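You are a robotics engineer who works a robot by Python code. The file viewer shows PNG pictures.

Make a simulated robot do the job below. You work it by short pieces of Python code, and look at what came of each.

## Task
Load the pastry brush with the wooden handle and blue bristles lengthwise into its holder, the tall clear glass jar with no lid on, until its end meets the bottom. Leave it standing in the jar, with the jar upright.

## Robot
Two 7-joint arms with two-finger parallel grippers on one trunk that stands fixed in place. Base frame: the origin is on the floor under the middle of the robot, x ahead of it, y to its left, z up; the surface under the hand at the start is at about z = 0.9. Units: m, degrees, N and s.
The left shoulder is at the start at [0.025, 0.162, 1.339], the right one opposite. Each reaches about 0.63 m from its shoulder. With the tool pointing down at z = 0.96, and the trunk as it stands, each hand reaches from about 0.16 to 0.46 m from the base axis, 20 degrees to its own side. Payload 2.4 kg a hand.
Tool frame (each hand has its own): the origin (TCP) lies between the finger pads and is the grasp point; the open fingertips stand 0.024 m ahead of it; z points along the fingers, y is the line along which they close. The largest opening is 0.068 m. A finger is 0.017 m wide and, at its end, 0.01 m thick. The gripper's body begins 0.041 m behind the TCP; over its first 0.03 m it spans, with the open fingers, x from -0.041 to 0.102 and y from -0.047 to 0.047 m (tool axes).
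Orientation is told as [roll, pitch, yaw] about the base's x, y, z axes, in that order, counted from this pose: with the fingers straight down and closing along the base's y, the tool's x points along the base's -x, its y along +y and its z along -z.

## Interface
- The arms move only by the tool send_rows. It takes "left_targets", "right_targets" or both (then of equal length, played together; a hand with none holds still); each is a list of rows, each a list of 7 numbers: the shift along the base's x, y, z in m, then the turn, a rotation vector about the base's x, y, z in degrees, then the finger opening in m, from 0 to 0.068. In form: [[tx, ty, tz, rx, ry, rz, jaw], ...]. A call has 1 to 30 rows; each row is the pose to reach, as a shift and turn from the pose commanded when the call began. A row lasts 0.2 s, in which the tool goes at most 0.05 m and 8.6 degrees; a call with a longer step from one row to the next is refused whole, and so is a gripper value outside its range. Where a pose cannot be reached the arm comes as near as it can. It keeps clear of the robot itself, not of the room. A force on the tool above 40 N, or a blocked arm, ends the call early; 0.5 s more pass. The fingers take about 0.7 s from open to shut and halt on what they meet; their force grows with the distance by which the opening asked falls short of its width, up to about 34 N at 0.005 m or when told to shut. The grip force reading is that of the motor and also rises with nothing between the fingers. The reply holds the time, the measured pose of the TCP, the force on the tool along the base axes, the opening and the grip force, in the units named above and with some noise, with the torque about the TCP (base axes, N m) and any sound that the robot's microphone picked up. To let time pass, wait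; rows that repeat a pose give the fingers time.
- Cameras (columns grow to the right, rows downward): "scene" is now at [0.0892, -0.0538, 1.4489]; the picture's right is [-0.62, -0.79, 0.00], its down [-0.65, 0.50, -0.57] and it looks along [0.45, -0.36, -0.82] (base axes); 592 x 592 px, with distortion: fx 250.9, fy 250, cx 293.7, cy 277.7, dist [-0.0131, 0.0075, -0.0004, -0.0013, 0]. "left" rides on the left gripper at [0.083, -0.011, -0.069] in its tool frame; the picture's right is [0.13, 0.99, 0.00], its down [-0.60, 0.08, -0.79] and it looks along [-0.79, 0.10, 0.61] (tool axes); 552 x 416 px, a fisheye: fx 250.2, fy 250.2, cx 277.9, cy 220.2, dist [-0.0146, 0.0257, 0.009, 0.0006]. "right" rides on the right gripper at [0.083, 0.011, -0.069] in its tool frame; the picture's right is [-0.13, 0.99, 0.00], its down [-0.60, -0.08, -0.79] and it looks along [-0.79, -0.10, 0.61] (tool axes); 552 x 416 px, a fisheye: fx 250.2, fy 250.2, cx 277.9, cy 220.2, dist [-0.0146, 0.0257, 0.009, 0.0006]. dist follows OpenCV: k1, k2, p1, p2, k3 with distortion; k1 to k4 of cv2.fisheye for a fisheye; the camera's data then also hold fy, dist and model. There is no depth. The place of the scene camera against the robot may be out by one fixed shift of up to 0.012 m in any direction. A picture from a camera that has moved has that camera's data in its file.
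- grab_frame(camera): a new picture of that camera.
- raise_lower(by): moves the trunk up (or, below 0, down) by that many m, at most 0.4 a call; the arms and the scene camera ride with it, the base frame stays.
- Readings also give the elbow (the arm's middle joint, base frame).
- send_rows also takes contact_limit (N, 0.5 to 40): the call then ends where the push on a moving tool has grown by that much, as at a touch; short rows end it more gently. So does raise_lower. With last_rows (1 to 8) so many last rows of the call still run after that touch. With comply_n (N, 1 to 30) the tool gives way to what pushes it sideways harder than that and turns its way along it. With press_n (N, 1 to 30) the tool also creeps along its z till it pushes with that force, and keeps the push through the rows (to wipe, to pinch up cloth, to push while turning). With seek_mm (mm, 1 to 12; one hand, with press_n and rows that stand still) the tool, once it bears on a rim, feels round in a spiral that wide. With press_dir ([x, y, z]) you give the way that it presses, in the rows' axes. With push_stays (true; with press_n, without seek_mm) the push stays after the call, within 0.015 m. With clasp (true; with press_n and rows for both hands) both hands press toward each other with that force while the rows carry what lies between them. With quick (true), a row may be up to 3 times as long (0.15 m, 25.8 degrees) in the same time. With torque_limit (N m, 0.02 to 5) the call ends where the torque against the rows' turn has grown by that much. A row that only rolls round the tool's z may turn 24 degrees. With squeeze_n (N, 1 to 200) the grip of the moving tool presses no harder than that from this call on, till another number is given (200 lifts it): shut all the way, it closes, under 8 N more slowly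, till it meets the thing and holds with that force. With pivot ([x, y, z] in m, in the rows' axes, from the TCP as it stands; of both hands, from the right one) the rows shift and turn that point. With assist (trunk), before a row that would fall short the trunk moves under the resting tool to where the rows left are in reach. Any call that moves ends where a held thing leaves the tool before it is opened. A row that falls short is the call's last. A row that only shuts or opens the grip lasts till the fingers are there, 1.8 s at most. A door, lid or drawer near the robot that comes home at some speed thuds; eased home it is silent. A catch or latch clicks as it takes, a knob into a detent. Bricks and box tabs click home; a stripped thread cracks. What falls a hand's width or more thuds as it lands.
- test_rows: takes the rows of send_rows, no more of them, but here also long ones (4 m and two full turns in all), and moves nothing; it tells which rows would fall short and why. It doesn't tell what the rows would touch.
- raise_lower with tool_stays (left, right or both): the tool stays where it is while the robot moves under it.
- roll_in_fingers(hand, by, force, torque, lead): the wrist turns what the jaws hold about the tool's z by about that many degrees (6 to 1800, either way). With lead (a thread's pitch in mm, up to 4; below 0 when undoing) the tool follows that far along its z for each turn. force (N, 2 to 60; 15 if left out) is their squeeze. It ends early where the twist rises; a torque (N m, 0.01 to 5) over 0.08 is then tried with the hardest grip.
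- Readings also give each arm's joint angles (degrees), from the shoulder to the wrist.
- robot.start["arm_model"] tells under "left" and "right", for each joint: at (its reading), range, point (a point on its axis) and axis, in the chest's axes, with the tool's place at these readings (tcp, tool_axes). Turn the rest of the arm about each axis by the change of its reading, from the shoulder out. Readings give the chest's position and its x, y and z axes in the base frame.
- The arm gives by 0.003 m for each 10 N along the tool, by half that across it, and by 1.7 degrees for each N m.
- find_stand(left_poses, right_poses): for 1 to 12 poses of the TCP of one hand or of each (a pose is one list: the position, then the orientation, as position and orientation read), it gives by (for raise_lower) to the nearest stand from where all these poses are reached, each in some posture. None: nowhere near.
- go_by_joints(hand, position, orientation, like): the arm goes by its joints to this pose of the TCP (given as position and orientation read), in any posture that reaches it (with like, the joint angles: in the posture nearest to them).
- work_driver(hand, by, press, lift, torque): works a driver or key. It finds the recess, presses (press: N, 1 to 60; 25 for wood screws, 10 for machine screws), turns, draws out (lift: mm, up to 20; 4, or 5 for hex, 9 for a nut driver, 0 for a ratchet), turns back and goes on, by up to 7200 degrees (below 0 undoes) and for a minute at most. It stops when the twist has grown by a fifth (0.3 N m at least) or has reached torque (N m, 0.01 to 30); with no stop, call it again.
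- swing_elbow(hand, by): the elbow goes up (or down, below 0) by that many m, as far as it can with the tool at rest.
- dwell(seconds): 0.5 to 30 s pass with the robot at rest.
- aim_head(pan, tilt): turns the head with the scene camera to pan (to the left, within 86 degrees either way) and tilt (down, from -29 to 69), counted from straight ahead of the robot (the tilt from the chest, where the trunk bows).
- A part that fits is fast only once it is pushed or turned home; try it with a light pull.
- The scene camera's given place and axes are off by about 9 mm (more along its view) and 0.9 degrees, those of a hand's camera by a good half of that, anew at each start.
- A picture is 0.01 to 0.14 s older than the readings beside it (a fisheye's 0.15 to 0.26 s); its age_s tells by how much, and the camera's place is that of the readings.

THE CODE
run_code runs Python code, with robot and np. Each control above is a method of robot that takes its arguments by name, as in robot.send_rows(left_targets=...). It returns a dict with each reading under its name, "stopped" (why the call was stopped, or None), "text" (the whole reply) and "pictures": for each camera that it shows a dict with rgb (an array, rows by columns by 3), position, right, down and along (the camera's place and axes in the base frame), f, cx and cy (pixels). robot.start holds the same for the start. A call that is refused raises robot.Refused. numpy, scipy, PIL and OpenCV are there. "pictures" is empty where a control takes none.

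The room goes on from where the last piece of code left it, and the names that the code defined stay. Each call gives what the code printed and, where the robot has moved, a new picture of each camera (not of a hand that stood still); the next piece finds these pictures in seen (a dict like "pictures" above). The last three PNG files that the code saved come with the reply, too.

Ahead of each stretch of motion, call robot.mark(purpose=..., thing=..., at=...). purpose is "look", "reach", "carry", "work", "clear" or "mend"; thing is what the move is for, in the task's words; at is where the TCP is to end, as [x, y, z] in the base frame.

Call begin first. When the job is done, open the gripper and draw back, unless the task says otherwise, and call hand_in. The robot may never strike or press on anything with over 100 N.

Request:
begin()

```text
The code runs in /workdir/runs/start0.
clock: 0.0
left_position: [0.3782, 0.2527, 1.1645]
left_orientation: [-0.1, 0.1, 0.0]
left_ft_force: [0.7, -0.4, 0.0]
left_torque: [-0.01, -0.02, 0.0]
left_opening: 0.0679
left_grip_force: 0.0
left_joint angles: [68.7, 54.3, -59.0, 90.6, 77.1, -102.2, 31.3]
left_elbow: [0.1763, 0.3444, 1.2931]
right_position: [0.1845, -0.2705, 1.1439]
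right_orientation: [0.0, 0.1, 0.2]
right_ft_force: [0.9, -0.2, 0.2]
right_torque: [0.0, -0.02, 0.0]
right_opening: 0.068
right_grip_force: 0.1
right_joint angles: [7.3, 117.3, -30.3, 144.4, 88.5, -54.8, 45.9]
right_elbow: [0.0359, -0.3806, 1.4379]
trunk travel left (down, up): [-0.552, 0.298]
chest position: [0.0092, -0.0007, 1.3386]
chest axes: [[0.9998, 0.0002, -0.0218], [-0.0002, 1.0, 0.0003], [0.0218, -0.0003, 0.9998]]
head pan, tilt: [-38.1, 54.8]
at 0 s; pictures: scene, right, left
```

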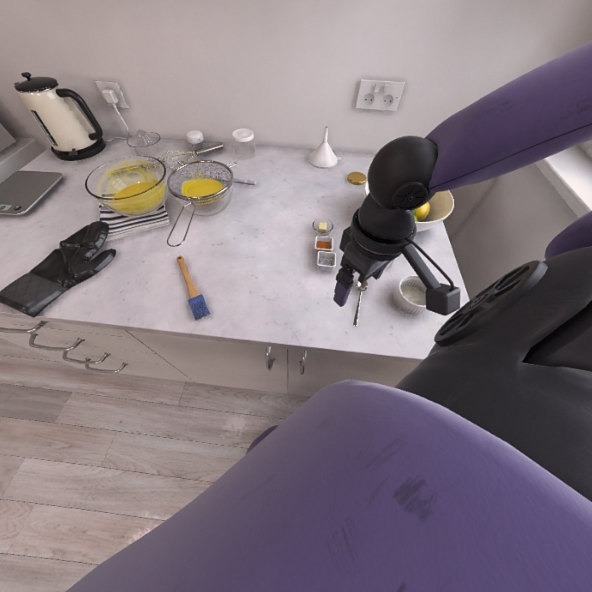

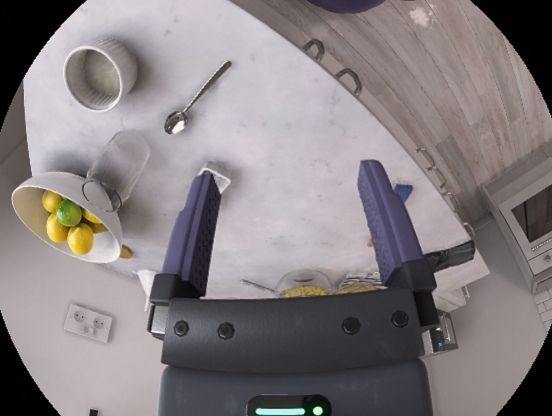

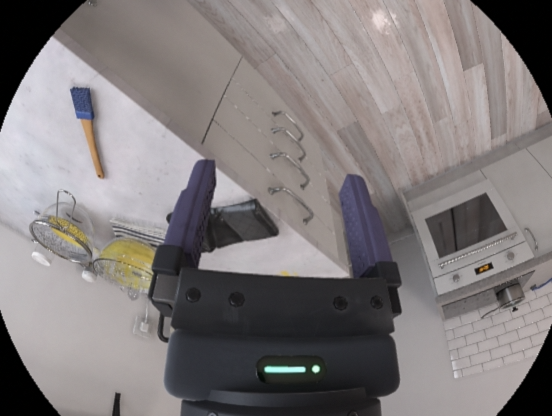

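```python
import cv2, json
from PIL import Image
S=robot.start
print(S.keys())
for k,v in S['pictures'].items():
    print(k,{a:(b if a!='rgb' else b.shape) for a,b in v.items()})
print(S['arm_model'])
def sv(pic,name,box=None,s=2):
    im=Image.fromarray(pic['rgb'] if isinstance(pic,dict) else pic)
    if box: im=im.crop(box)
    im=im.resize((int(im.width*s),int(im.height*s)),Image.BICUBIC); im.save(name)
P0=S['pictures']
sv(P0['scene'],'a.png',None,2); sv(P0['right'],'b.png',(0,20,280,300),4); sv(P0['left'],'c.png',(0,40,200,300),4)
```

```text
dict_keys(['stopped', 'text', 'clock', 'left_position', 'left_orientation', 'left_ft_force', 'left_torque', 'left_opening', 'left_grip_force', 'left_joint angles', 'left_elbow', 'right_position', 'right_orientation', 'right_ft_force', 'right_torque', 'right_opening', 'right_grip_force', 'right_joint angles', 'right_elbow', 'trunk travel left (down, up)', 'chest position', 'chest axes', 'head pan, tilt', 'pictures', 'arm_model'])
scene {'position': array([ 0.0892, -0.0538,  1.4489]), 'right': array([-0.6171, -0.7869,  0.0018]), 'down': array([-0.6452,  0.5046, -0.5737]), 'along': array([ 0.4505, -0.3552, -0.8191]), 'f': 250.9, 'cx': 293.7, 'cy': 277.7, 'fy': 250.0, 'dist': array([-0.0131,  0.0075, -0.0004, -0.0013,  0.    ]), 'model': 'radial', 'age_s': 0.05, 'rgb': (592, 592, 3)}
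right {'position': array([ 0.1013, -0.2597,  1.2127]), 'right': array([ 1.270e-01,  9.919e-01, -3.000e-04]), 'down': array([ 0.606 , -0.0775,  0.7917]), 'along': array([ 0.7852, -0.1008, -0.6109]), 'f': 250.2, 'cx': 277.9, 'cy': 220.2, 'fy': 250.2, 'dist': array([-0.0146,  0.0257,  0.009 ,  0.0006]), 'model': 'fisheye', 'age_s': 0.224, 'rgb': (416, 552, 3)}
left {'position': array([0.2952, 0.2409, 1.2344]), 'right': array([-0.1276,  0.9918, -0.0017]), 'down': array([0.6048, 0.0792, 0.7924]), 'along': array([ 0.7861,  0.1001, -0.6099]), 'f': 250.2, 'cx': 277.9, 'cy': 220.2, 'fy': 250.2, 'dist': array([-0.0146,  0.0257,  0.009 ,  0.0006]), 'model': 'fisheye', 'age_s': 0.166, 'rgb': (416, 552, 3)}
{'left': {'at': [68.71, 54.35, -58.99, 90.63, 77.07, -102.21, 31.33], 'range': [[-66.0, 170.0], [-23.0, 147.0], [-147.0, 147.0], [2.0, 144.0], [-164.0, 164.0], [-115.0, 115.0], [-172.0, 172.0]], 'point': [[0.0156, 0.1015, 0.0002], [0.0156, 0.1626, 0.0002], [0.0546, 0.2209, -0.0149], [0.1675, 0.3439, -0.044], [0.2406, 0.3291, -0.033], [0.3651, 0.2527, 0.0019], [0.3664, 0.2526, -0.0531]], 'axis': [[0.0, -1.0, 0.0003], [0.36, 0.0002, 0.933], [-0.5438, -0.8125, 0.21], [0.082, -0.3005, -0.9502], [-0.8291, 0.5084, -0.2324], [-0.5206, -0.8537, -0.0104], [-0.0237, 0.0023, 0.9997]], 'slides': [False, False, False, False, False, False, False], 'tcp': [0.369, 0.2524, -0.1641], 'tool_axes': [[-0.9997, 0.0009, -0.0238], [0.0009, 1.0, -0.0022], [0.0237, -0.0023, -0.9997]]}, 'right': {'at': [7.34, 117.35, -30.34, 144.41, 88.52, -54.78, 45.86], 'range': [[-66.0, 170.0], [-23.0, 147.0], [-147.0, 147.0], [2.0, 144.0], [-164.0, 164.0], [-115.0, 115.0], [-172.0, 172.0]], 'point': [[0.0156, -0.1007, 0.0003], [0.0156, -0.1619, 0.0003], [0.0113, -0.2256, 0.033], [0.0251, -0.3804, 0.1006], [0.0848, -0.3574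, 0.0607], [0.172, -0.2692, -0.0239], [0.1733, -0.2693, -0.0789]], 'axis': [[0.0, -1.0, 0.0003], [-0.9914, 0.0, -0.131], [-0.0602, -0.8881, 0.4556], [0.4003, 0.3967, 0.8261], [0.5811, 0.5871, -0.5635], [0.7186, -0.6952, 0.0167], [0.0231, -0.0002, -0.9997]], 'slides': [False, False, False, False, False, False, False], 'tcp': [0.1758, -0.2693, -0.1899], 'tool_axes': [[-0.9997, -0.0017, -0.0231], [-0.0017, 1.0, -0.0002], [0.0231, -0.0002, -0.9997]]}}
at 0 s; pictures: a.png, b.png, c.png
```

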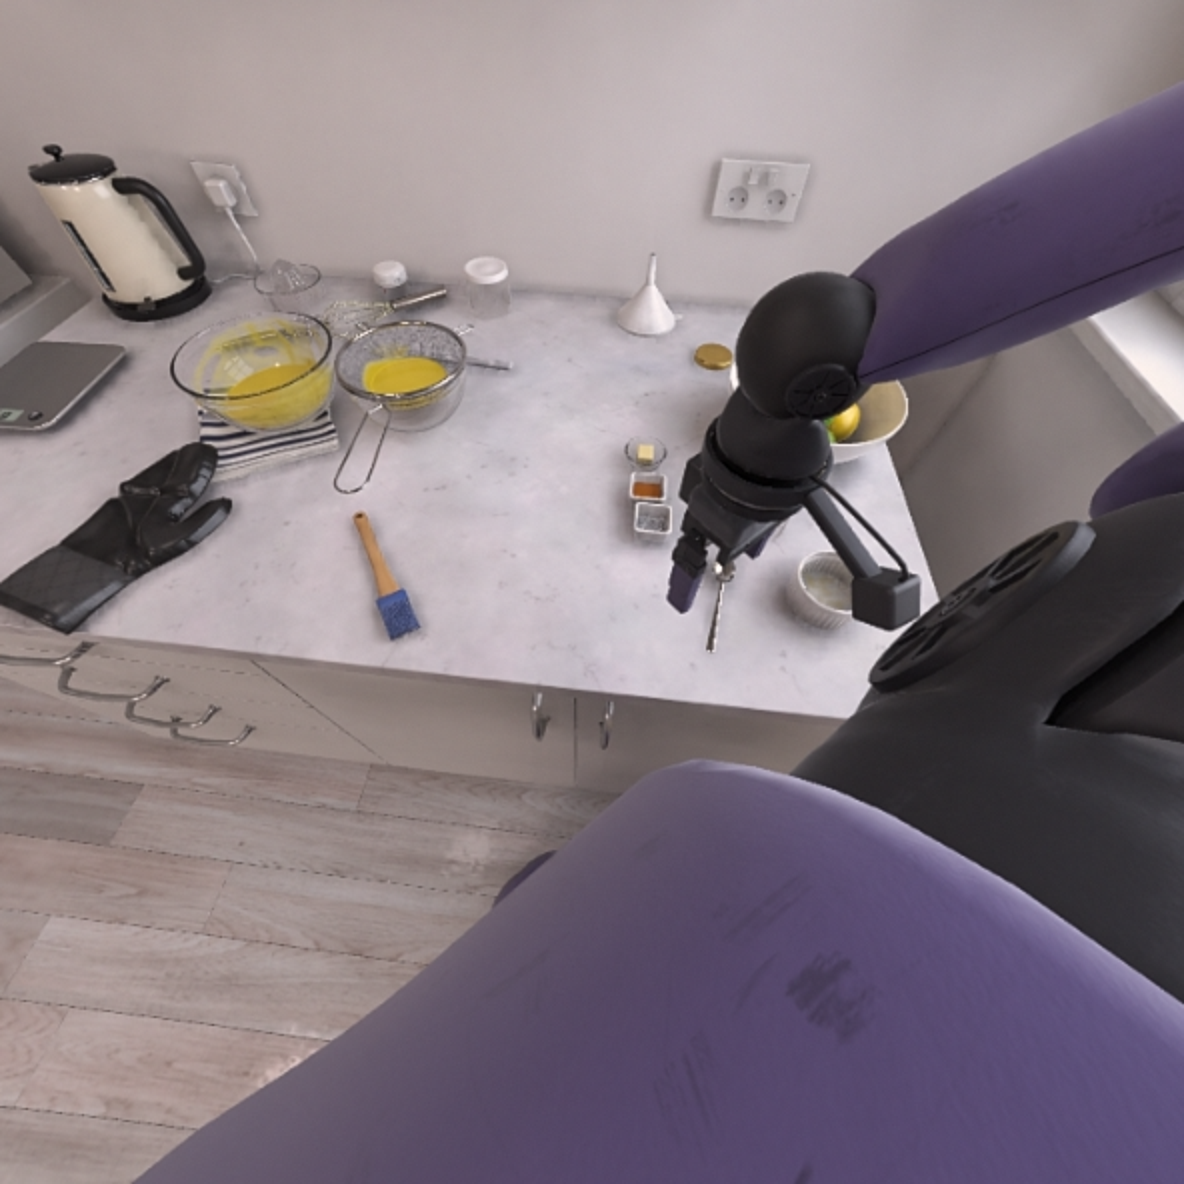

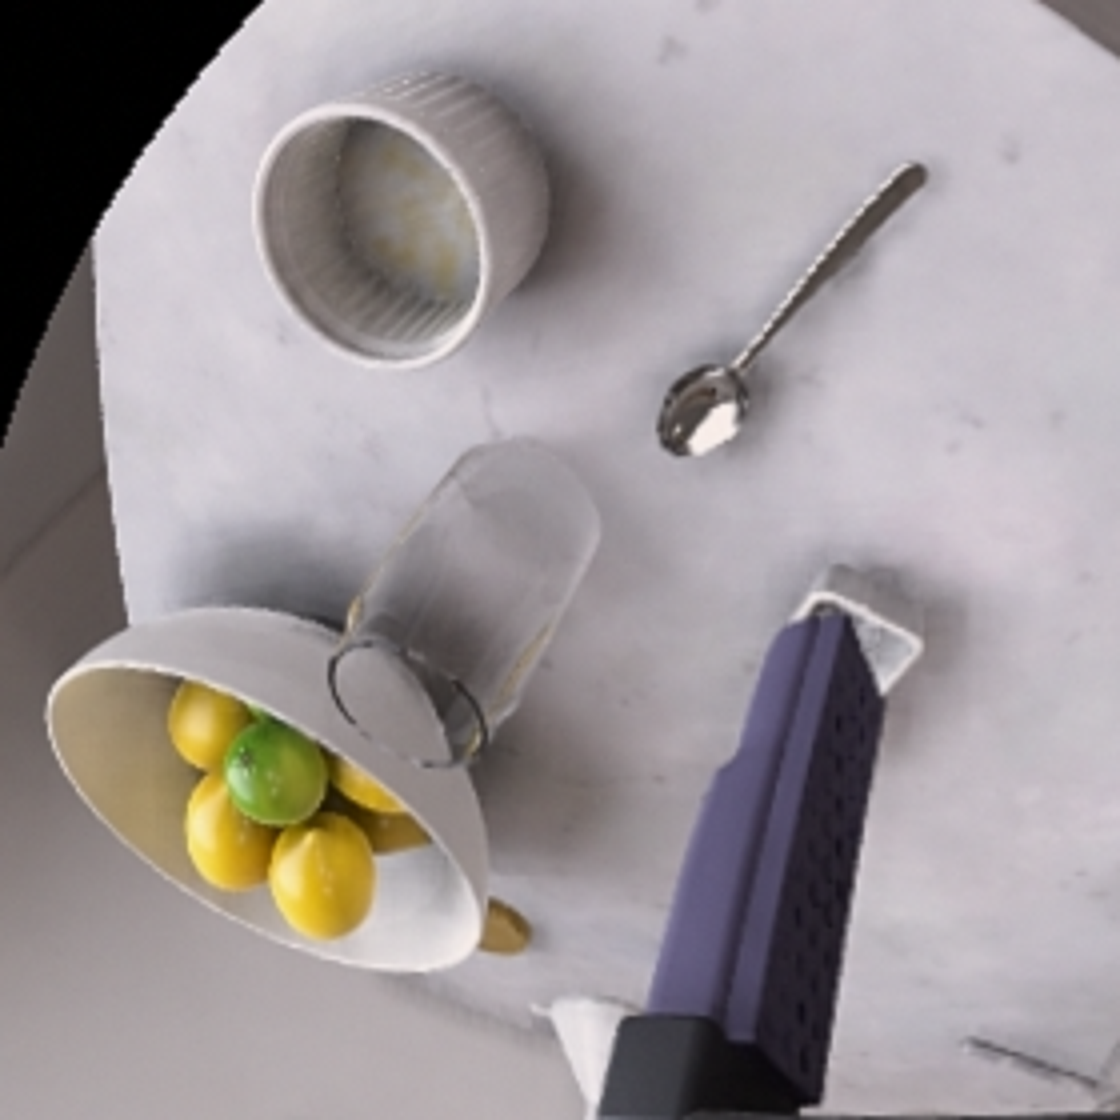

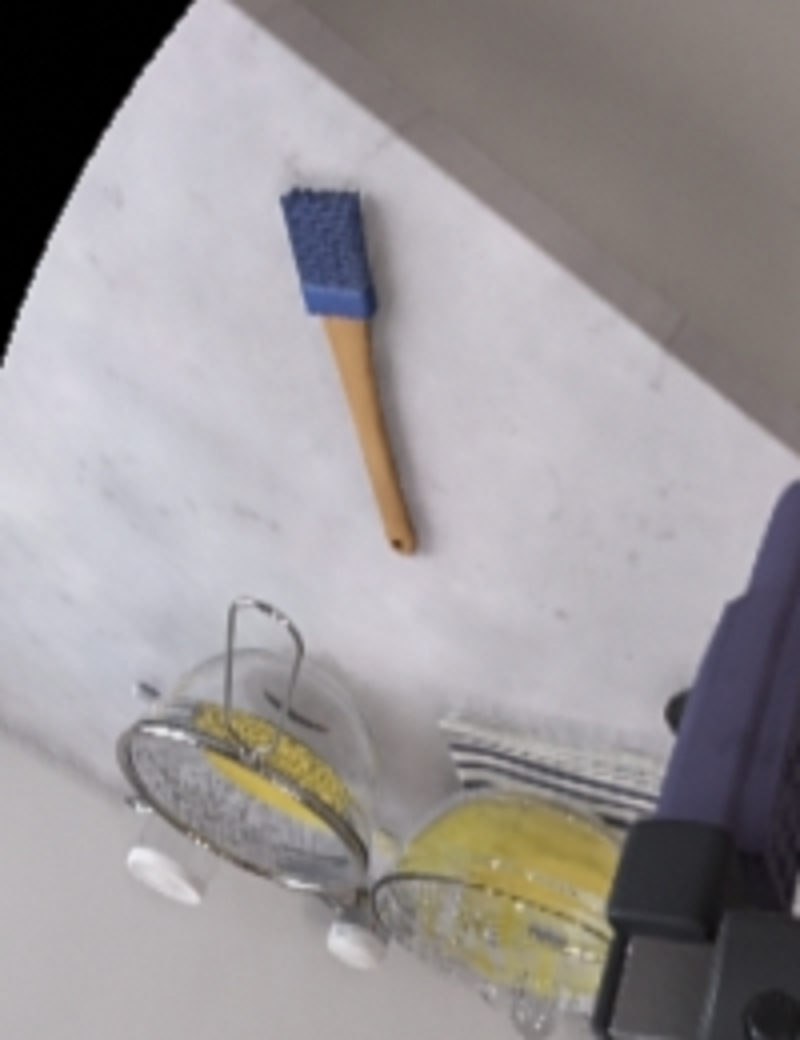

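```python
from scipy.spatial.transform import Rotation as Rot
from scipy.optimize import least_squares
np.set_printoptions(precision=4,suppress=True)
def Kof(p): return np.array([[p['f'],0,p['cx']],[0,p.get('fy',p['f']),p['cy']],[0,0,1]])
def ray(p,u,v):
    if p['model']=='fisheye':
        x=(u-p['cx'])/p['f']; y=(v-p['cy'])/p['fy']; td=np.hypot(x,y); t=td; k=p['dist']
        for _ in range(30):
            f=t*(1+k[0]*t**2+k[1]*t**4+k[2]*t**6+k[3]*t**8)-td
            t-=f/(1+3*k[0]*t**2+5*k[1]*t**4+7*k[2]*t**6+9*k[3]*t**8)
        d=np.array([np.sin(t)*x/td,np.sin(t)*y/td,np.cos(t)])
    else:
        q=cv2.undistortPoints(np.array([[[u,v]]],float),Kof(p),p['dist'])[0,0]; d=np.array([q[0],q[1],1])
    d=d[0]*p['right']+d[1]*p['down']+d[2]*p['along']
    return np.array(p['position']),d/np.linalg.norm(d)
def proj(p,X):
    X=np.atleast_2d(X)-p['position']; c=np.stack([X@p['right'],X@p['down'],X@p['along']],1)
    if p['model']=='fisheye':
        r=np.hypot(c[:,0],c[:,1]); t=np.arctan2(r,c[:,2]); k=p['dist']
        td=t*(1+k[0]*t**2+k[1]*t**4+k[2]*t**6+k[3]*t**8)
        return np.stack([p['cx']+p['f']*td*c[:,0]/r,p['cy']+p['fy']*td*c[:,1]/r],1)
    return cv2.projectPoints(c,np.zeros(3),np.zeros(3),Kof(p),p['dist'])[0][:,0]
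def onz(p,u,v,z):
    o,d=ray(p,u,v); return o+d*(z-o[2])/d[2]
def tri(*obs):
    A=np.zeros((3,3));b=np.zeros(3);R=[]
    for p,u,v in obs:
        o,d=ray(p,u,v);M=np.eye(3)-np.outer(d,d);A+=M;b+=M@o;R.append((o,M))
    X=np.linalg.solve(A,b); return X,[round(float(np.linalg.norm(M@(X-o))),4) for o,M in R]
sc,L,Rr=P0['scene'],P0['left'],P0['right']
print('hole',tri((sc,180,257.3),(L,99,175.8)))
print('bristle mid',tri((sc,202.3,317),(L,80,87)))
print('neck',tri((sc,195,296.5),(L,86.5,119)))
print('spoon end',tri((sc,355.5,325),(Rr,228.5,61.5)))
print('lid',tri((sc,356.5,177.5),(Rr,124,251)))
for z in (0.9,):
    print(onz(sc,180,257.3,z),onz(L,99,175.8,z)); print(onz(sc,202.3,317,z),onz(L,80,87,z)); print(onz(sc,355.5,325,z),onz(Rr,228.5,61.5,z))
    print('jar base',onz(Rr,131,148,z))
for z in (1.0,1.02,1.04,1.06): print(z,onz(Rr,101.5,195.5,z))
sv(sc,'a.png',(150,235,250,335),9); sv(Rr,'b.png',(60,110,180,230),9); sv(Rr,'c.png',(340,150,460,270),8)
```

```text
hole (array([ 0.6123, -0.0803,  0.9218]), [0.0075, 0.0075])
bristle mid (array([ 0.4214, -0.0466,  0.9161]), [0.0033, 0.0033])
neck (array([ 0.4818, -0.0577,  0.9153]), [0.0049, 0.0049])
spoon end (array([ 0.1966, -0.3427,  0.8545]), [0.0053, 0.0053])
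lid (array([ 0.6371, -0.8111,  0.8689]), [0.0084, 0.0084])
[ 0.6451 -0.0819  0.9   ] [ 0.6232 -0.0968  0.9   ]
[ 0.4353 -0.0471  0.9   ] [ 0.4242 -0.0588  0.9   ]
[ 0.1932 -0.3224  0.9   ] [ 0.1798 -0.3309  0.9   ]
jar base [ 0.2765 -0.5294  0.9   ]
1.0 [ 0.2835 -0.5428  1.    ]
1.02 [ 0.2664 -0.5161  1.02  ]
1.04 [ 0.2493 -0.4895  1.04  ]
1.06 [ 0.2321 -0.4629  1.06  ]
at 0 s; pictures: a.png, b.png, c.png
```

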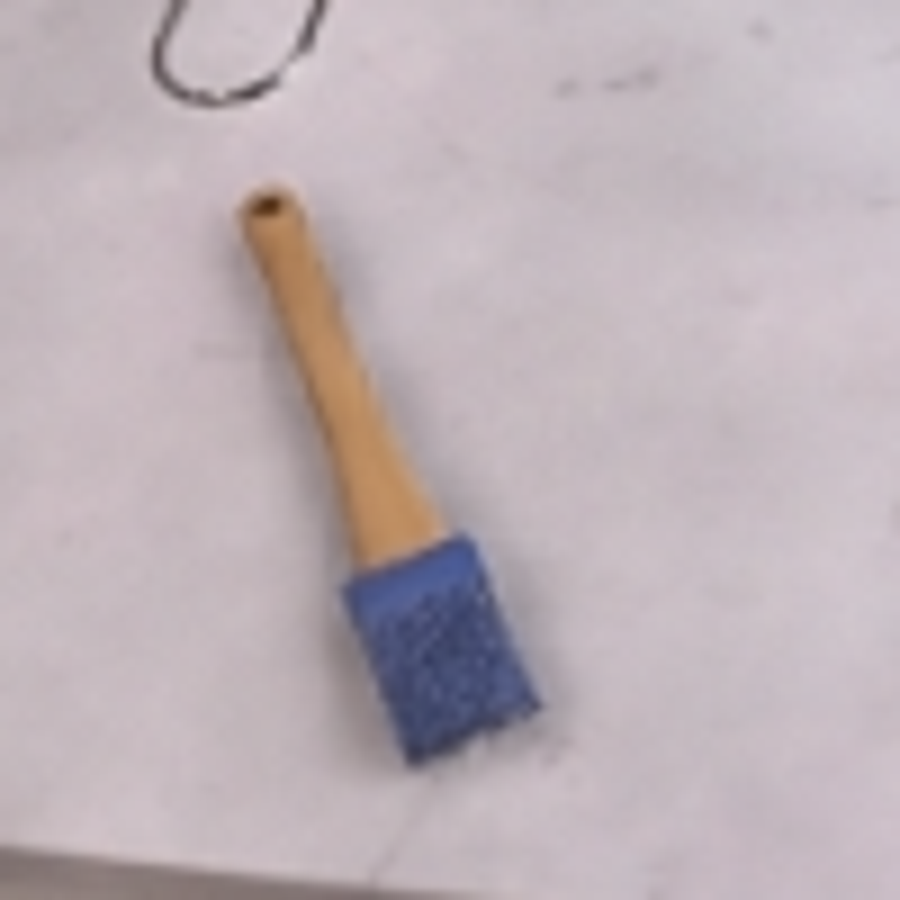

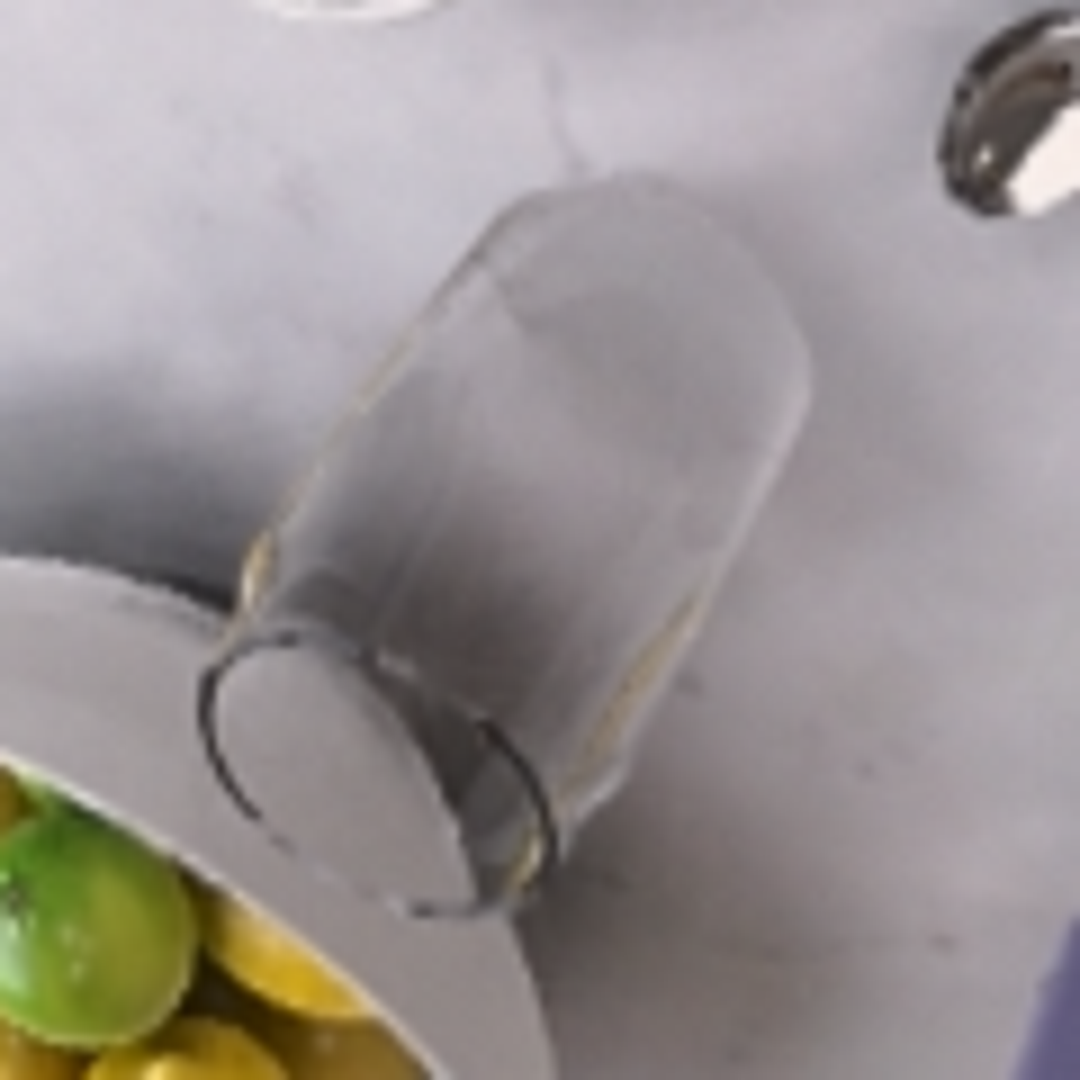

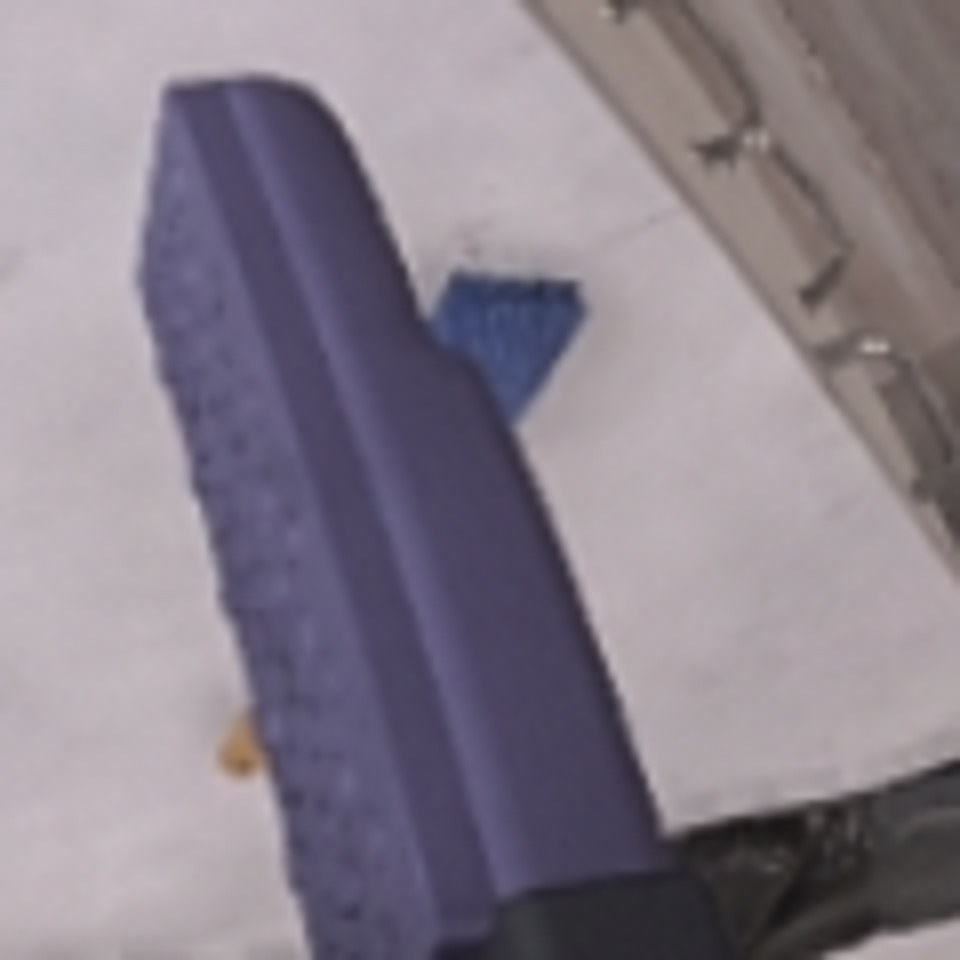

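```python
def ortho(p,z,x0,x1,y0,y1,res):
    xs=np.arange(x1,x0,-res); ys=np.arange(y1,y0,-res)
    X,Y=np.meshgrid(xs,ys,indexing='ij')
    uv=proj(p,np.stack([X.ravel(),Y.ravel(),np.full(X.size,z)],1)).reshape(X.shape+(2,)).astype(np.float32)
    return cv2.remap(p['rgb'],uv[...,0],uv[...,1],cv2.INTER_CUBIC)
def grid(im,x0,x1,y0,y1,res,step):
    im=im.copy()
    for x in np.arange(np.ceil(x0/step)*step,x1,step):
        r=int(round((x1-x)/res)); cv2.line(im,(0,r),(im.shape[1],r),(0,160,0),1); cv2.putText(im,'%.2f'%x,(2,r-2),0,0.4,(255,0,0),1)
    for y in np.arange(np.ceil(y0/step)*step,y1,step):
        c=int(round((y1-y)/res)); cv2.line(im,(c,0),(c,im.shape[0]),(0,160,0),1); cv2.putText(im,'%.2f'%y,(c+2,12),0,0.4,(255,0,0),1)
    return im
b=(-0.1,0.95,-0.95,0.3,0.0012)
Image.fromarray(grid(ortho(sc,0.9,*b),*b,0.1)).save('a.png')
Image.fromarray(grid(ortho(Rr,0.9,*b),*b,0.1)).save('b.png')
rim9=np.array([(205,700),(225,660),(290,637),(370,657),(485,725),(530,785),(550,845),(530,885),(470,912),(420,910),(290,848),(245,805),(215,755)])
rimR=rim9/9+np.array([60,110])-0.5
def circ(P):
    r=least_squares(lambda q:np.hypot(P[:,0]-q[0],P[:,1]-q[1])-q[2],[*P[:,:2].mean(0),0.03]); return r.x,np.abs(r.fun).max()
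for z in (1.0,1.01,1.02): print(z,circ(np.array([onz(Rr,u,v,z) for u,v in rimR])))
base9=np.array([(490,250),(540,195),(630,175),(700,210),(770,285),(808,370),(780,440),(700,460),(600,420),(530,340)])/9+np.array([60,110])-0.5
print(circ(np.array([onz(Rr,u,v,0.902) for u,v in base9])))
print('corners L/R',tri((L,70.5-.5,89-.5),(Rr,340+455/8-.5,150+275/8-.5)),tri((L,89.5-.5,88.5-.5),(Rr,340+583/8-.5,150+295/8-.5)), tri((L,99-.5,176-.5),(Rr,340+241/8-.5,150+765/8-.5)))
R0=np.array([[-1,0,0],[0,1,0],[0,0,-1.]])
def Rt(ori): return Rot.from_euler('xyz',ori,degrees=True).as_matrix()@R0
def ori(R): return Rot.from_matrix(R@R0.T).as_euler('xyz',degrees=True)
for tilt in (0,10,15,20):
    g=[0.495,-0.066,0.925,0,-tilt,-10]
    print(tilt,Rt(g[3:])[:,2], robot.find_stand(right_poses=[g])['text'])
    for yaw in (60,90,120):
        o=[0,90-tilt-0.01,yaw]
        print('  ',yaw,Rt(o)[:,2],robot.find_stand(right_poses=[g,[0.276,-0.51,1.05]+o,[0.276,-0.51,1.19]+o])['text'])
```

```text
1.0 (array([ 0.2855, -0.5456,  0.0332]), np.float64(0.0005935583744723083))
1.01 (array([ 0.2768, -0.5321,  0.0316]), np.float64(0.0005656524801154542))
1.02 (array([ 0.2681, -0.5187,  0.0301]), np.float64(0.0005377465857356843))
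(array([ 0.271 , -0.5233,  0.0318]), np.float64(0.0032655109729661513))
corners L/R (array([ 0.4231, -0.0795,  0.9003]), [0.0013, 0.0013]) (array([ 0.4292, -0.0424,  0.8997]), [0.0013, 0.0013]) (array([ 0.6243, -0.0989,  0.9019]), [0.0029, 0.0029])
0 [ 0.  0. -1.] by: None
   60 [-0.5    -0.866  -0.0002] by: None
   90 [-0.     -1.     -0.0002] by: None
   120 [ 0.5    -0.866  -0.0002] by: None
10 [ 0.171  -0.0302 -0.9848] by: -0.3
   60 [-0.4924 -0.8528 -0.1738] by: -0.3
   90 [-0.     -0.9848 -0.1738] by: -0.3
   120 [ 0.4924 -0.8528 -0.1738] by: -0.3
15 [ 0.2549 -0.0449 -0.9659] by: -0.3
   60 [-0.4829 -0.8365 -0.259 ] by: -0.2
   90 [-0.     -0.9659 -0.259 ] by: -0.3
   120 [ 0.4829 -0.8365 -0.259 ] by: -0.3
20 [ 0.3368 -0.0594 -0.9397] by: -0.3
   60 [-0.4698 -0.8137 -0.3422] by: -0.2
   90 [-0.     -0.9396 -0.3422] by: -0.3
   120 [ 0.4698 -0.8137 -0.3422] by: -0.3
at 0 s; pictures: scene, a.png, b.png
```

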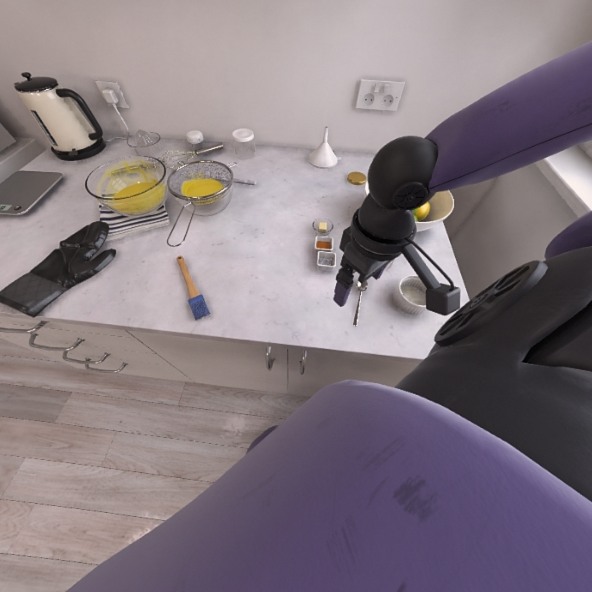

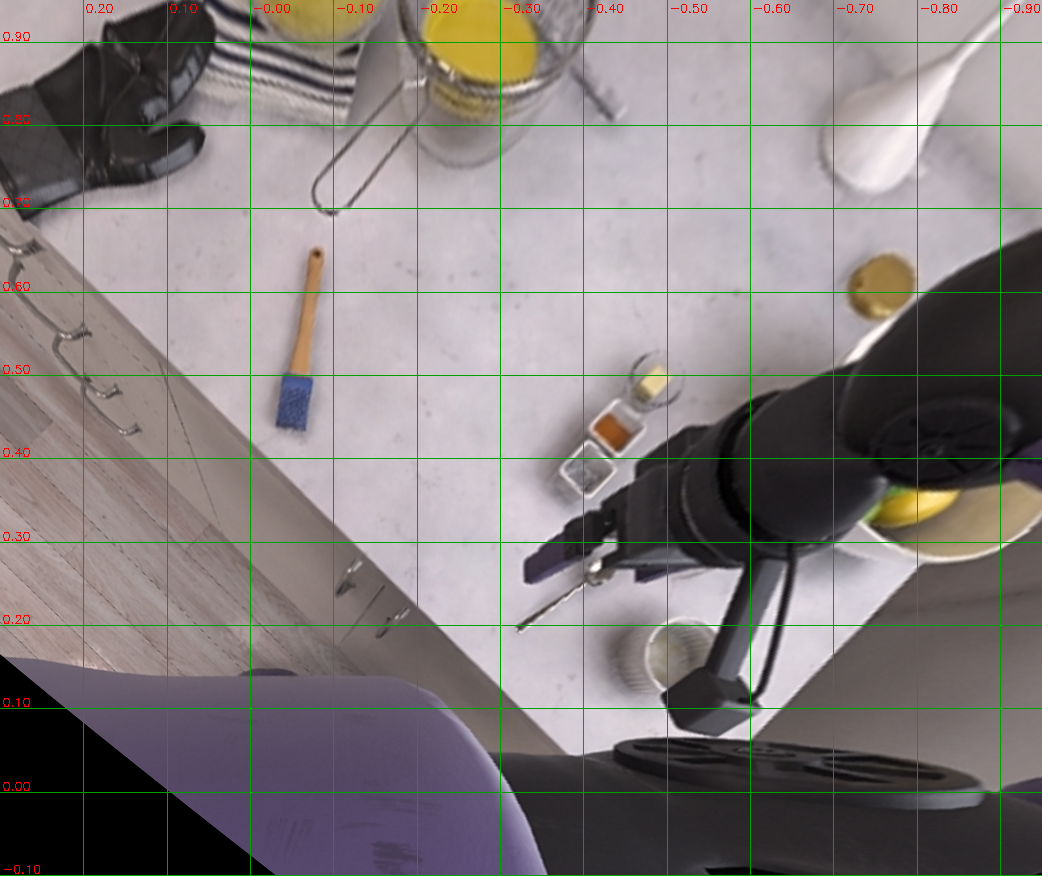

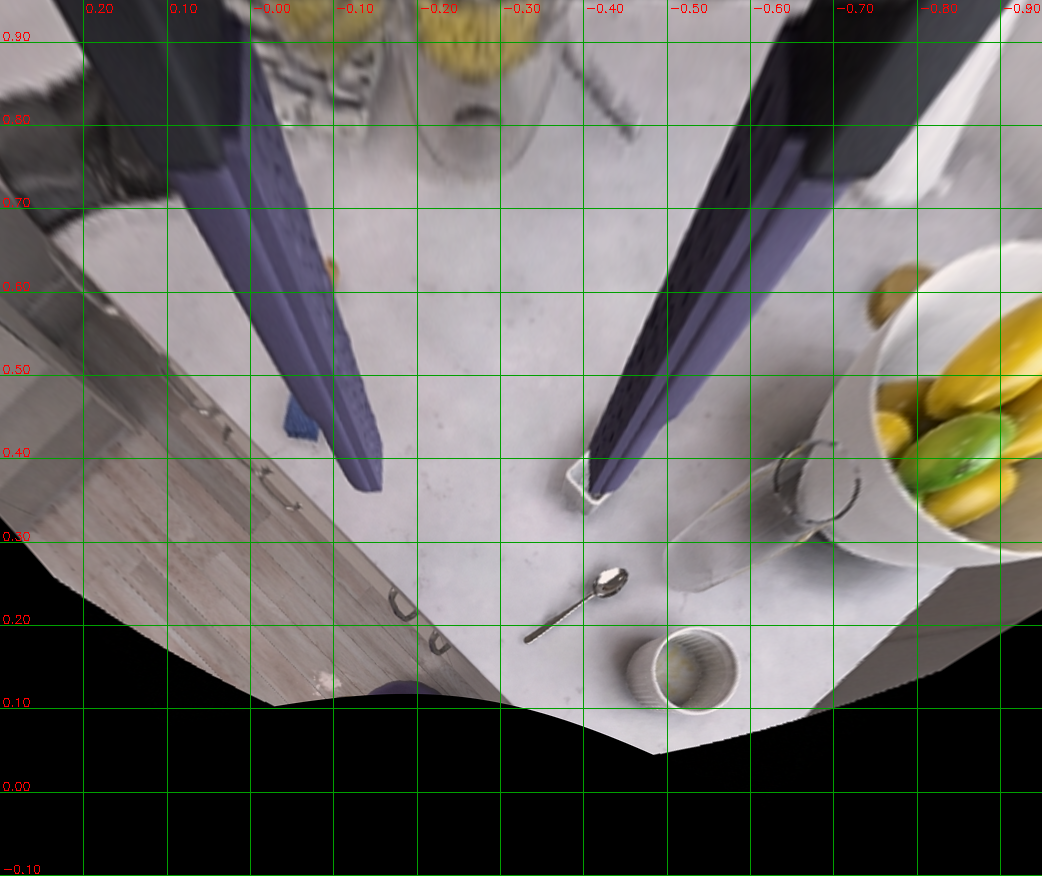

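```python
AM=S['arm_model']['right']
q0=np.array(AM['at']); PT=np.array(AM['point']); AX=np.array(AM['axis']); AX/=np.linalg.norm(AX,axis=1)[:,None]; RG=np.array(AM['range'])
CH=np.array(S['chest position']); CA=np.array(S['chest axes'])
def fk(q,dz=0,CAm=None):
    R=np.eye(3);t=np.zeros(3);pts=[]
    for i in range(7):
        pts.append(R@PT[i]+t)
        Ri=Rot.from_rotvec(AX[i]*np.radians(q[i]-q0[i])).as_matrix()
        t=t+R@(PT[i]-Ri@PT[i]); R=R@Ri
    p=R@np.array(AM['tcp'])+t; T=R@np.array(AM['tool_axes']).T
    C=CA.T
    return C@p+CH+[0,0,dz], C@T, (C@np.array(pts).T).T+CH+[0,0,dz]
print(fk(q0)); print(S['right_position'])
def ik(p,R,qs,dz):
    def f(q):
        a,T,_=fk(q,dz); return np.r_[(a-p)*1000,Rot.from_matrix(T@R.T).as_rotvec()*300,(q-qs)*0.02]
    r=least_squares(f,np.clip(qs,RG[:,0]+.1,RG[:,1]-.1),bounds=(RG[:,0],RG[:,1])); return r.x,np.linalg.norm(r.fun[:3]),np.linalg.norm(r.fun[3:6])/300*57.3
p0=np.array(S['right_position'])
for tilt in (20,25,30):
  for dz in (-0.05,-0.1,-0.15,-0.2):
    print(tilt,dz,ik(np.array([0.495,-0.07,0.927]),Rt([0,-tilt,-10]),q0,dz))
def rowto(p,R,jaw,pc,Rc): return [*(np.array(p)-pc),*Rot.from_matrix(R@Rc.T).as_rotvec(degrees=True),jaw]
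Rc=Rt(S['right_orientation'])
print(robot.test_rows(right_targets=[rowto([0.46,-0.07,1.0],Rt([0,-25,-10]),0.05,p0,Rc),rowto([0.495,-0.07,0.927],Rt([0,-25,-10]),0.05,p0,Rc)])['text'])
for tilt in (25,30): print(robot.find_stand(right_poses=[[0.495,-0.07,0.927,0,-tilt,-10]])['text'])
```

```text
(array([ 0.1809, -0.2699,  1.1448]), array([[-1.    , -0.0019,  0.0013],
       [-0.0019,  1.    ,  0.0001],
       [-0.0013,  0.0001, -1.    ]]), array([[ 0.0248, -0.1014,  1.3385],
       [ 0.0248, -0.1626,  1.3385],
       [ 0.0213, -0.2263,  1.3713],
       [ 0.0366, -0.3811,  1.4385],
       [ 0.0954, -0.3581,  1.3973],
       [ 0.1807, -0.2699,  1.3109],
       [ 0.1808, -0.2699,  1.2559]]))
[0.1845, -0.2705, 1.1439]
20 -0.05 (array([ 62.2206,  -6.4966, -69.3211,  13.2484,  46.9921, -50.0485,
        37.3229]), np.float64(9.220849983735405), np.float64(0.6964100848537832))
20 -0.1 (array([ 64.0743,   2.7739, -68.1981,  35.5027,  44.0034, -64.3766,
        45.0951]), np.float64(0.08139575659187602), np.float64(0.007075826469927483))
20 -0.15 (array([ 67.4161,   8.4564, -66.9461,  49.6531,  45.0638, -75.0834,
        48.9364]), np.float64(0.045531143068565746), np.float64(0.004522022627484419))
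20 -0.2 (array([ 72.4467,  10.9548, -65.96  ,  56.3532,  48.1349, -82.961 ,
        50.3023]), np.float64(0.0371973062212467), np.float64(0.004063227153183154))
25 -0.05 (array([ 61.0145,  -6.6186, -70.9059,  14.0854,  42.6835, -46.0913,
        42.0056]), np.float64(1.9526950742368687), np.float64(0.13540835702399198))
25 -0.1 (array([ 60.9627,   6.5575, -67.9847,  45.3749,  36.89  , -64.2756,
        51.6077]), np.float64(0.052196554056295474), np.float64(0.004387582209016673))
25 -0.15 (array([ 64.7583,  11.0746, -66.6719,  57.1429,  39.0801, -74.3158,
        53.5625]), np.float64(0.03558427737906985), np.float64(0.003511802045592363))
25 -0.2 (array([ 70.0186,  13.3178, -65.7474,  63.4111,  42.8074, -82.0448,
        54.2602]), np.float64(0.03024696941537908), np.float64(0.0033315517575725657))
30 -0.05 (array([ 56.851 ,   0.0955, -70.4019,  30.1197,  30.8027, -48.7623,
        53.5699]), np.float64(0.10817097490018678), np.float64(0.006915483602276999))
30 -0.1 (array([ 58.0572,   8.8807, -67.3619,  52.0848,  29.5517, -63.6975,
        56.6335]), np.float64(0.04122063629783188), np.float64(0.0034215900423315714))
30 -0.15 (array([ 62.0791,  12.9236, -66.1744,  62.987 ,  32.6492, -73.4783,
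        57.389 ]), np.float64(0.030152248425842316), np.float64(0.0030007883509102465))
30 -0.2 (array([ 67.5226,  15.0795, -65.3749,  69.1944,  36.9738, -81.1597,
        57.5642]), np.float64(0.026053180652955015), np.float64(0.002918901561739731))
right hand would fall short: row 2 (row 2: the arm is stretched; short by 0.03 m and 0.0 degrees; the last pose is in reach with the trunk moved by -0.15 m; with assist the robot looks for a place from which the rows are in reach)
by: -0.3
by: -0.3
at 0 s; pictures: scene
```

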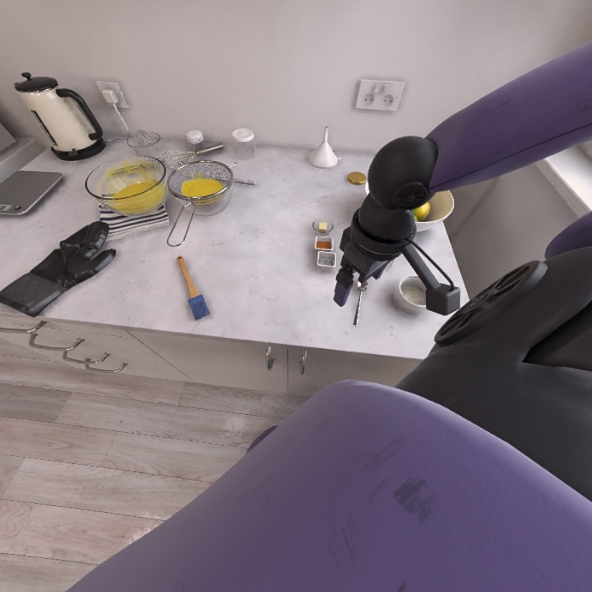

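```python
from scipy.spatial.transform import Slerp
def slerp(Ra,Rb,s): return Rot.from_rotvec(Rot.from_matrix(Rb@Ra.T).as_rotvec()*s).as_matrix()@Ra
def sim(q,ways,dz,n=8,verbose=True):
    for (pa,Ra),(pb,Rb) in zip(ways[:-1],ways[1:]):
        for s in np.linspace(0,1,n+1)[1:]:
            p=np.array(pa)*(1-s)+np.array(pb)*s; R=slerp(Ra,Rb,s)
            q,e,er=ik(p,R,q,dz)
            if verbose and (s==1 or s==0.5 or e>1): print('  ',p,np.round(q),round(e,1),round(er,1),'elbow',fk(q,dz)[2][3])
    return q
tilt=22; dz=-0.15
Rg=Rt([0,-tilt,-10]); pg=np.array([0.505,-0.07,0.927])
qg=sim(q0,[(p0+[0,0,dz],Rc),([0.46,-0.07,1.0],Rg),(pg,Rg)],dz)
for yaw in (70,90,110,130):
    print(yaw)
    Ri=Rt([0,90-tilt,yaw]); pj=np.array([0.274,-0.528,1.05])-Ri[:,2]*0.02
    sim(qg,[(pg,Rg),(pg+[-0.03,-0.02,0.12],Rg),(pj+[0,0,0.145],Ri),(pj,Ri)],dz)
```

```text
[ 0.3223 -0.1703  0.997 ] [-46. 144.  26. 122.  92. -42.  75.] 0.0 0.0 elbow [ 0.1865 -0.2938  1.3091]
   [ 0.3911 -0.1201  0.9985] [-66. 147.  52. 104.  86. -57.  78.] 1.3 0.1 elbow [ 0.2262 -0.2756  1.2562]
   [ 0.4256 -0.0951  0.9992] [-66. 147.  54. 102.  84. -56.  78.] 30.2 2.6 elbow [ 0.2262 -0.2752  1.2569]
   [ 0.46 -0.07  1.  ] [-66. 147.  55. 100.  82. -54.  79.] 60.2 5.1 elbow [ 0.2262 -0.2749  1.2574]
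   [ 0.4656 -0.07    0.9909] [-66. 147.  53. 100.  82. -52.  79.] 66.2 5.5 elbow [ 0.2262 -0.2753  1.2567]
   [ 0.4713 -0.07    0.9818] [-66. 147.  52. 100.  81. -51.  79.] 72.4 5.9 elbow [ 0.2262 -0.2756  1.2561]
   [ 0.4769 -0.07    0.9726] [-66. 147.  50.  99.  81. -49.  79.] 79.0 6.2 elbow [ 0.2262 -0.276   1.2555]
   [ 0.4825 -0.07    0.9635] [-66. 147.  49.  99.  81. -47.  79.] 85.7 6.5 elbow [ 0.2262 -0.2764  1.255 ]
   [ 0.4881 -0.07    0.9544] [-66. 147.  47.  99.  80. -45.  79.] 92.7 6.9 elbow [ 0.2261 -0.2767  1.2545]
   [ 0.4938 -0.07    0.9453] [-66. 147.  46.  98.  80. -44.  79.] 99.9 7.2 elbow [ 0.2261 -0.277   1.254 ]
   [ 0.4994 -0.07    0.9361] [-66. 147.  45.  98.  80. -42.  79.] 107.3 7.5 elbow [ 0.2261 -0.2774  1.2536]
   [ 0.505 -0.07   0.927] [-66. 147.  44.  98.  80. -41.  79.] 114.9 7.8 elbow [ 0.226  -0.2777  1.2531]
70
   [ 0.5012 -0.0725  0.942 ] [-66. 147.  46.  97.  81. -43.  78.] 104.3 7.4 elbow [ 0.2261 -0.2772  1.2538]
   [ 0.4975 -0.075   0.957 ] [-66. 147.  47.  97.  82. -45.  77.] 94.0 6.9 elbow [ 0.2261 -0.2767  1.2545]
   [ 0.4937 -0.0775  0.972 ] [-66. 147.  49.  96.  83. -47.  76.] 84.2 6.5 elbow [ 0.2262 -0.2762  1.2552]
   [ 0.49  -0.08   0.987] [-66. 147.  52.  96.  84. -50.  74.] 75.0 6.0 elbow [ 0.2262 -0.2757  1.2561]
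   [ 0.4863 -0.0825  1.002 ] [-66. 147.  54.  95.  85. -52.  73.] 66.3 5.5 elbow [ 0.2262 -0.2752  1.2569]
   [ 0.4825 -0.085   1.017 ] [-66. 147.  56.  94.  86. -55.  72.] 58.2 5.0 elbow [ 0.2261 -0.2746  1.2579]
   [ 0.4787 -0.0875  1.032 ] [-66. 147.  59.  93.  86. -58.  71.] 50.7 4.5 elbow [ 0.2261 -0.2741  1.2589]
   [ 0.475 -0.09   1.047] [-66. 147.  61.  93.  87. -61.  70.] 43.8 4.1 elbow [ 0.226  -0.2736  1.26  ]
   [ 0.4507 -0.1426  1.0664] [-66. 147.  64.  84.  96. -75.  49.] 18.0 1.8 elbow [ 0.2259 -0.2732  1.261 ]
   [ 0.3777 -0.3003  1.1247] [ -59.  139.   58.   73.   96. -108.   -4.] 0.0 0.0 elbow [ 0.2013 -0.3015  1.2748]
   [ 0.2803 -0.5106  1.2025] [ -29.  121.   21.   84.   55. -109.  -71.] 0.0 0.0 elbow [ 0.1121 -0.363   1.2891]
   [ 0.2803 -0.5106  1.13  ] [ -40.  118.   20.   87.   55. -105.  -59.] 0.0 0.0 elbow [ 0.1223 -0.3696  1.263 ]
   [ 0.2803 -0.5106  1.0575] [-56. 119.  23.  85.  57. -98. -48.] 0.0 0.0 elbow [ 0.1438 -0.3662  1.2364]
90
   [ 0.5012 -0.0725  0.942 ] [-66. 147.  46.  97.  81. -43.  78.] 104.3 7.4 elbow [ 0.2261 -0.2772  1.2538]
   [ 0.4975 -0.075   0.957 ] [-66. 147.  47.  97.  82. -45.  77.] 94.0 6.9 elbow [ 0.2261 -0.2767  1.2545]
   [ 0.4937 -0.0775  0.972 ] [-66. 147.  49.  96.  83. -47.  76.] 84.2 6.5 elbow [ 0.2262 -0.2762  1.2552]
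   [ 0.49  -0.08   0.987] [-66. 147.  52.  96.  84. -50.  74.] 75.0 6.0 elbow [ 0.2262 -0.2757  1.2561]
   [ 0.4863 -0.0825  1.002 ] [-66. 147.  54.  95.  85. -52.  73.] 66.3 5.5 elbow [ 0.2262 -0.2752  1.2569]
   [ 0.4825 -0.085   1.017 ] [-66. 147.  56.  94.  86. -55.  72.] 58.2 5.0 elbow [ 0.2261 -0.2746  1.2579]
   [ 0.4787 -0.0875  1.032 ] [-66. 147.  59.  93.  86. -58.  71.] 50.7 4.5 elbow [ 0.2261 -0.2741  1.2589]
   [ 0.475 -0.09   1.047] [-66. 147.  61.  93.  87. -61.  70.] 43.8 4.1 elbow [ 0.226  -0.2736  1.26  ]
   [ 0.4499 -0.1424  1.0664] [-66. 147.  64.  86.  94. -75.  48.] 17.6 1.8 elbow [ 0.2258 -0.2732  1.261 ]
   [ 0.3745 -0.2997  1.1247] [ -54.  137.   54.   85.   92. -103.   -5.] 0.0 0.0 elbow [ 0.1883 -0.3112  1.2839]
   [ 0.274  -0.5095  1.2025] [  -1.  110.    3.  104.   43. -102.  -81.] 0.0 0.0 elbow [ 0.054  -0.3866  1.2715]
   [ 0.274  -0.5095  1.13  ] [  -9.  104.   -0.  107.   36. -100.  -70.] 0.0 0.0 elbow [ 0.0606 -0.3948  1.2406]
   [ 0.274  -0.5095  1.0575] [-33. 105.   7. 105.  34. -94. -55.] 0.0 0.0 elbow [ 0.0832 -0.3927  1.2275]
110
   [ 0.5012 -0.0725  0.942 ] [-66. 147.  46.  97.  81. -43.  78.] 104.3 7.4 elbow [ 0.2261 -0.2772  1.2538]
   [ 0.4975 -0.075   0.957 ] [-66. 147.  47.  97.  82. -45.  77.] 94.0 6.9 elbow [ 0.2261 -0.2767  1.2545]
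   [ 0.4937 -0.0775  0.972 ] [-66. 147.  49.  96.  83. -47.  76.] 84.2 6.5 elbow [ 0.2262 -0.2762  1.2552]
   [ 0.49  -0.08   0.987] [-66. 147.  52.  96.  84. -50.  74.] 75.0 6.0 elbow [ 0.2262 -0.2757  1.2561]
   [ 0.4863 -0.0825  1.002 ] [-66. 147.  54.  95.  85. -52.  73.] 66.3 5.5 elbow [ 0.2262 -0.2752  1.2569]
   [ 0.4825 -0.085   1.017 ] [-66. 147.  56.  94.  86. -55.  72.] 58.2 5.0 elbow [ 0.2261 -0.2746  1.2579]
   [ 0.4787 -0.0875  1.032 ] [-66. 147.  59.  93.  86. -58.  71.] 50.7 4.5 elbow [ 0.2261 -0.2741  1.2589]
   [ 0.475 -0.09   1.047] [-66. 147.  61.  93.  87. -61.  70.] 43.8 4.1 elbow [ 0.226  -0.2736  1.26  ]
   [ 0.4491 -0.1426  1.0664] [-66. 147.  64.  87.  92. -75.  48.] 16.5 1.7 elbow [ 0.2258 -0.2732  1.2611]
   [ 0.3713 -0.3003  1.1247] [-50. 133.  52.  96.  85. -99.  -6.] 0.0 0.0 elbow [ 0.1734 -0.324   1.2873]
   [ 0.2677 -0.5106  1.2025] [ -23.   77.   53.  116.   22.  -99. -119.] 0.0 0.0 elbow [ 0.0262 -0.4005  1.1525]
   [ 0.2677 -0.5106  1.13  ] [ -29.   69.   45.  119.   12.  -93. -111.] 0.0 0.0 elbow [ 0.0067 -0.3922  1.119 ]
   [ 0.2677 -0.5106  1.0575] [ -31.   64.   33.  117.    3.  -85. -100.] 0.0 0.0 elbow [-0.0057 -0.384   1.0993]
130
   [ 0.5012 -0.0725  0.942 ] [-66. 147.  46.  97.  81. -43.  78.] 104.3 7.4 elbow [ 0.2261 -0.2772  1.2538]
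   [ 0.4975 -0.075   0.957 ] [-66. 147.  47.  97.  82. -45.  77.] 94.0 6.9 elbow [ 0.2261 -0.2767  1.2545]
   [ 0.4937 -0.0775  0.972 ] [-66. 147.  49.  96.  83. -47.  76.] 84.2 6.5 elbow [ 0.2262 -0.2762  1.2552]
   [ 0.49  -0.08   0.987] [-66. 147.  52.  96.  84. -50.  74.] 75.0 6.0 elbow [ 0.2262 -0.2757  1.2561]
   [ 0.4863 -0.0825  1.002 ] [-66. 147.  54.  95.  85. -52.  73.] 66.3 5.5 elbow [ 0.2262 -0.2752  1.2569]
   [ 0.4825 -0.085   1.017 ] [-66. 147.  56.  94.  86. -55.  72.] 58.2 5.0 elbow [ 0.2261 -0.2746  1.2579]
   [ 0.4787 -0.0875  1.032 ] [-66. 147.  59.  93.  86. -58.  71.] 50.7 4.5 elbow [ 0.2261 -0.2741  1.2589]
   [ 0.475 -0.09   1.047] [-66. 147.  61.  93.  87. -61.  70.] 43.8 4.1 elbow [ 0.226  -0.2736  1.26  ]
   [ 0.4484 -0.143   1.0664] [-66. 147.  64.  88.  89. -75.  48.] 14.8 1.5 elbow [ 0.2258 -0.2732  1.2611]
   [ 0.3685 -0.3019  1.1247] [-46. 128.  49. 107.  77. -95.  -7.] 0.0 0.0 elbow [ 0.1559 -0.3388  1.2867]
   [ 0.2621 -0.5138  1.2025] [ -30.   66.   70.  118.   35.  -83. -140.] 0.0 0.0 elbow [-0.0059 -0.3913  1.1202]
   [ 0.2621 -0.5138  1.13  ] [ -33.   56.   61.  121.   25.  -72. -136.] 0.0 0.0 elbow [-0.0302 -0.3726  1.0848]
   [ 0.2621 -0.5138  1.0575] [ -33.   47.   49.  119.   13.  -60. -131.] 0.0 0.0 elbow [-0.0451 -0.3508  1.0558]
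at 0 s; pictures: none, as the robot has not moved
```

```python
up=np.array([0,0,0.15])
for yaw in (90,110,125):
    Ri=Rt([0,90-tilt,yaw]); pj=np.array([0.274,-0.528,1.05])-Ri[:,2]*0.02
    ways=[(np.array([0.465,-0.068,1.005]),Rg),(pg,Rg),(pg+[-0.03,-0.02,0.12],Rg),(pj+[0,0,0.145],Ri),(pj,Ri),(pj-Ri[:,2]*0.08+[0,0,0.02],Ri)]
    print(yaw,robot.test_rows(right_targets=[rowto(p+up,R,0.05,p0,Rc) for p,R in ways])['text'])
```

```text
90 right hand would fall short: row 6 (row 6: joint 3, 6 at its end (1 is at the shoulder); short by 0.012 m and 0.0 degrees; another posture of the arm reaches the last pose; with assist the robot looks for a place from which the rows are in reach)
110 every row is in reach
125 every row is in reach
at 0 s; pictures: scene
```

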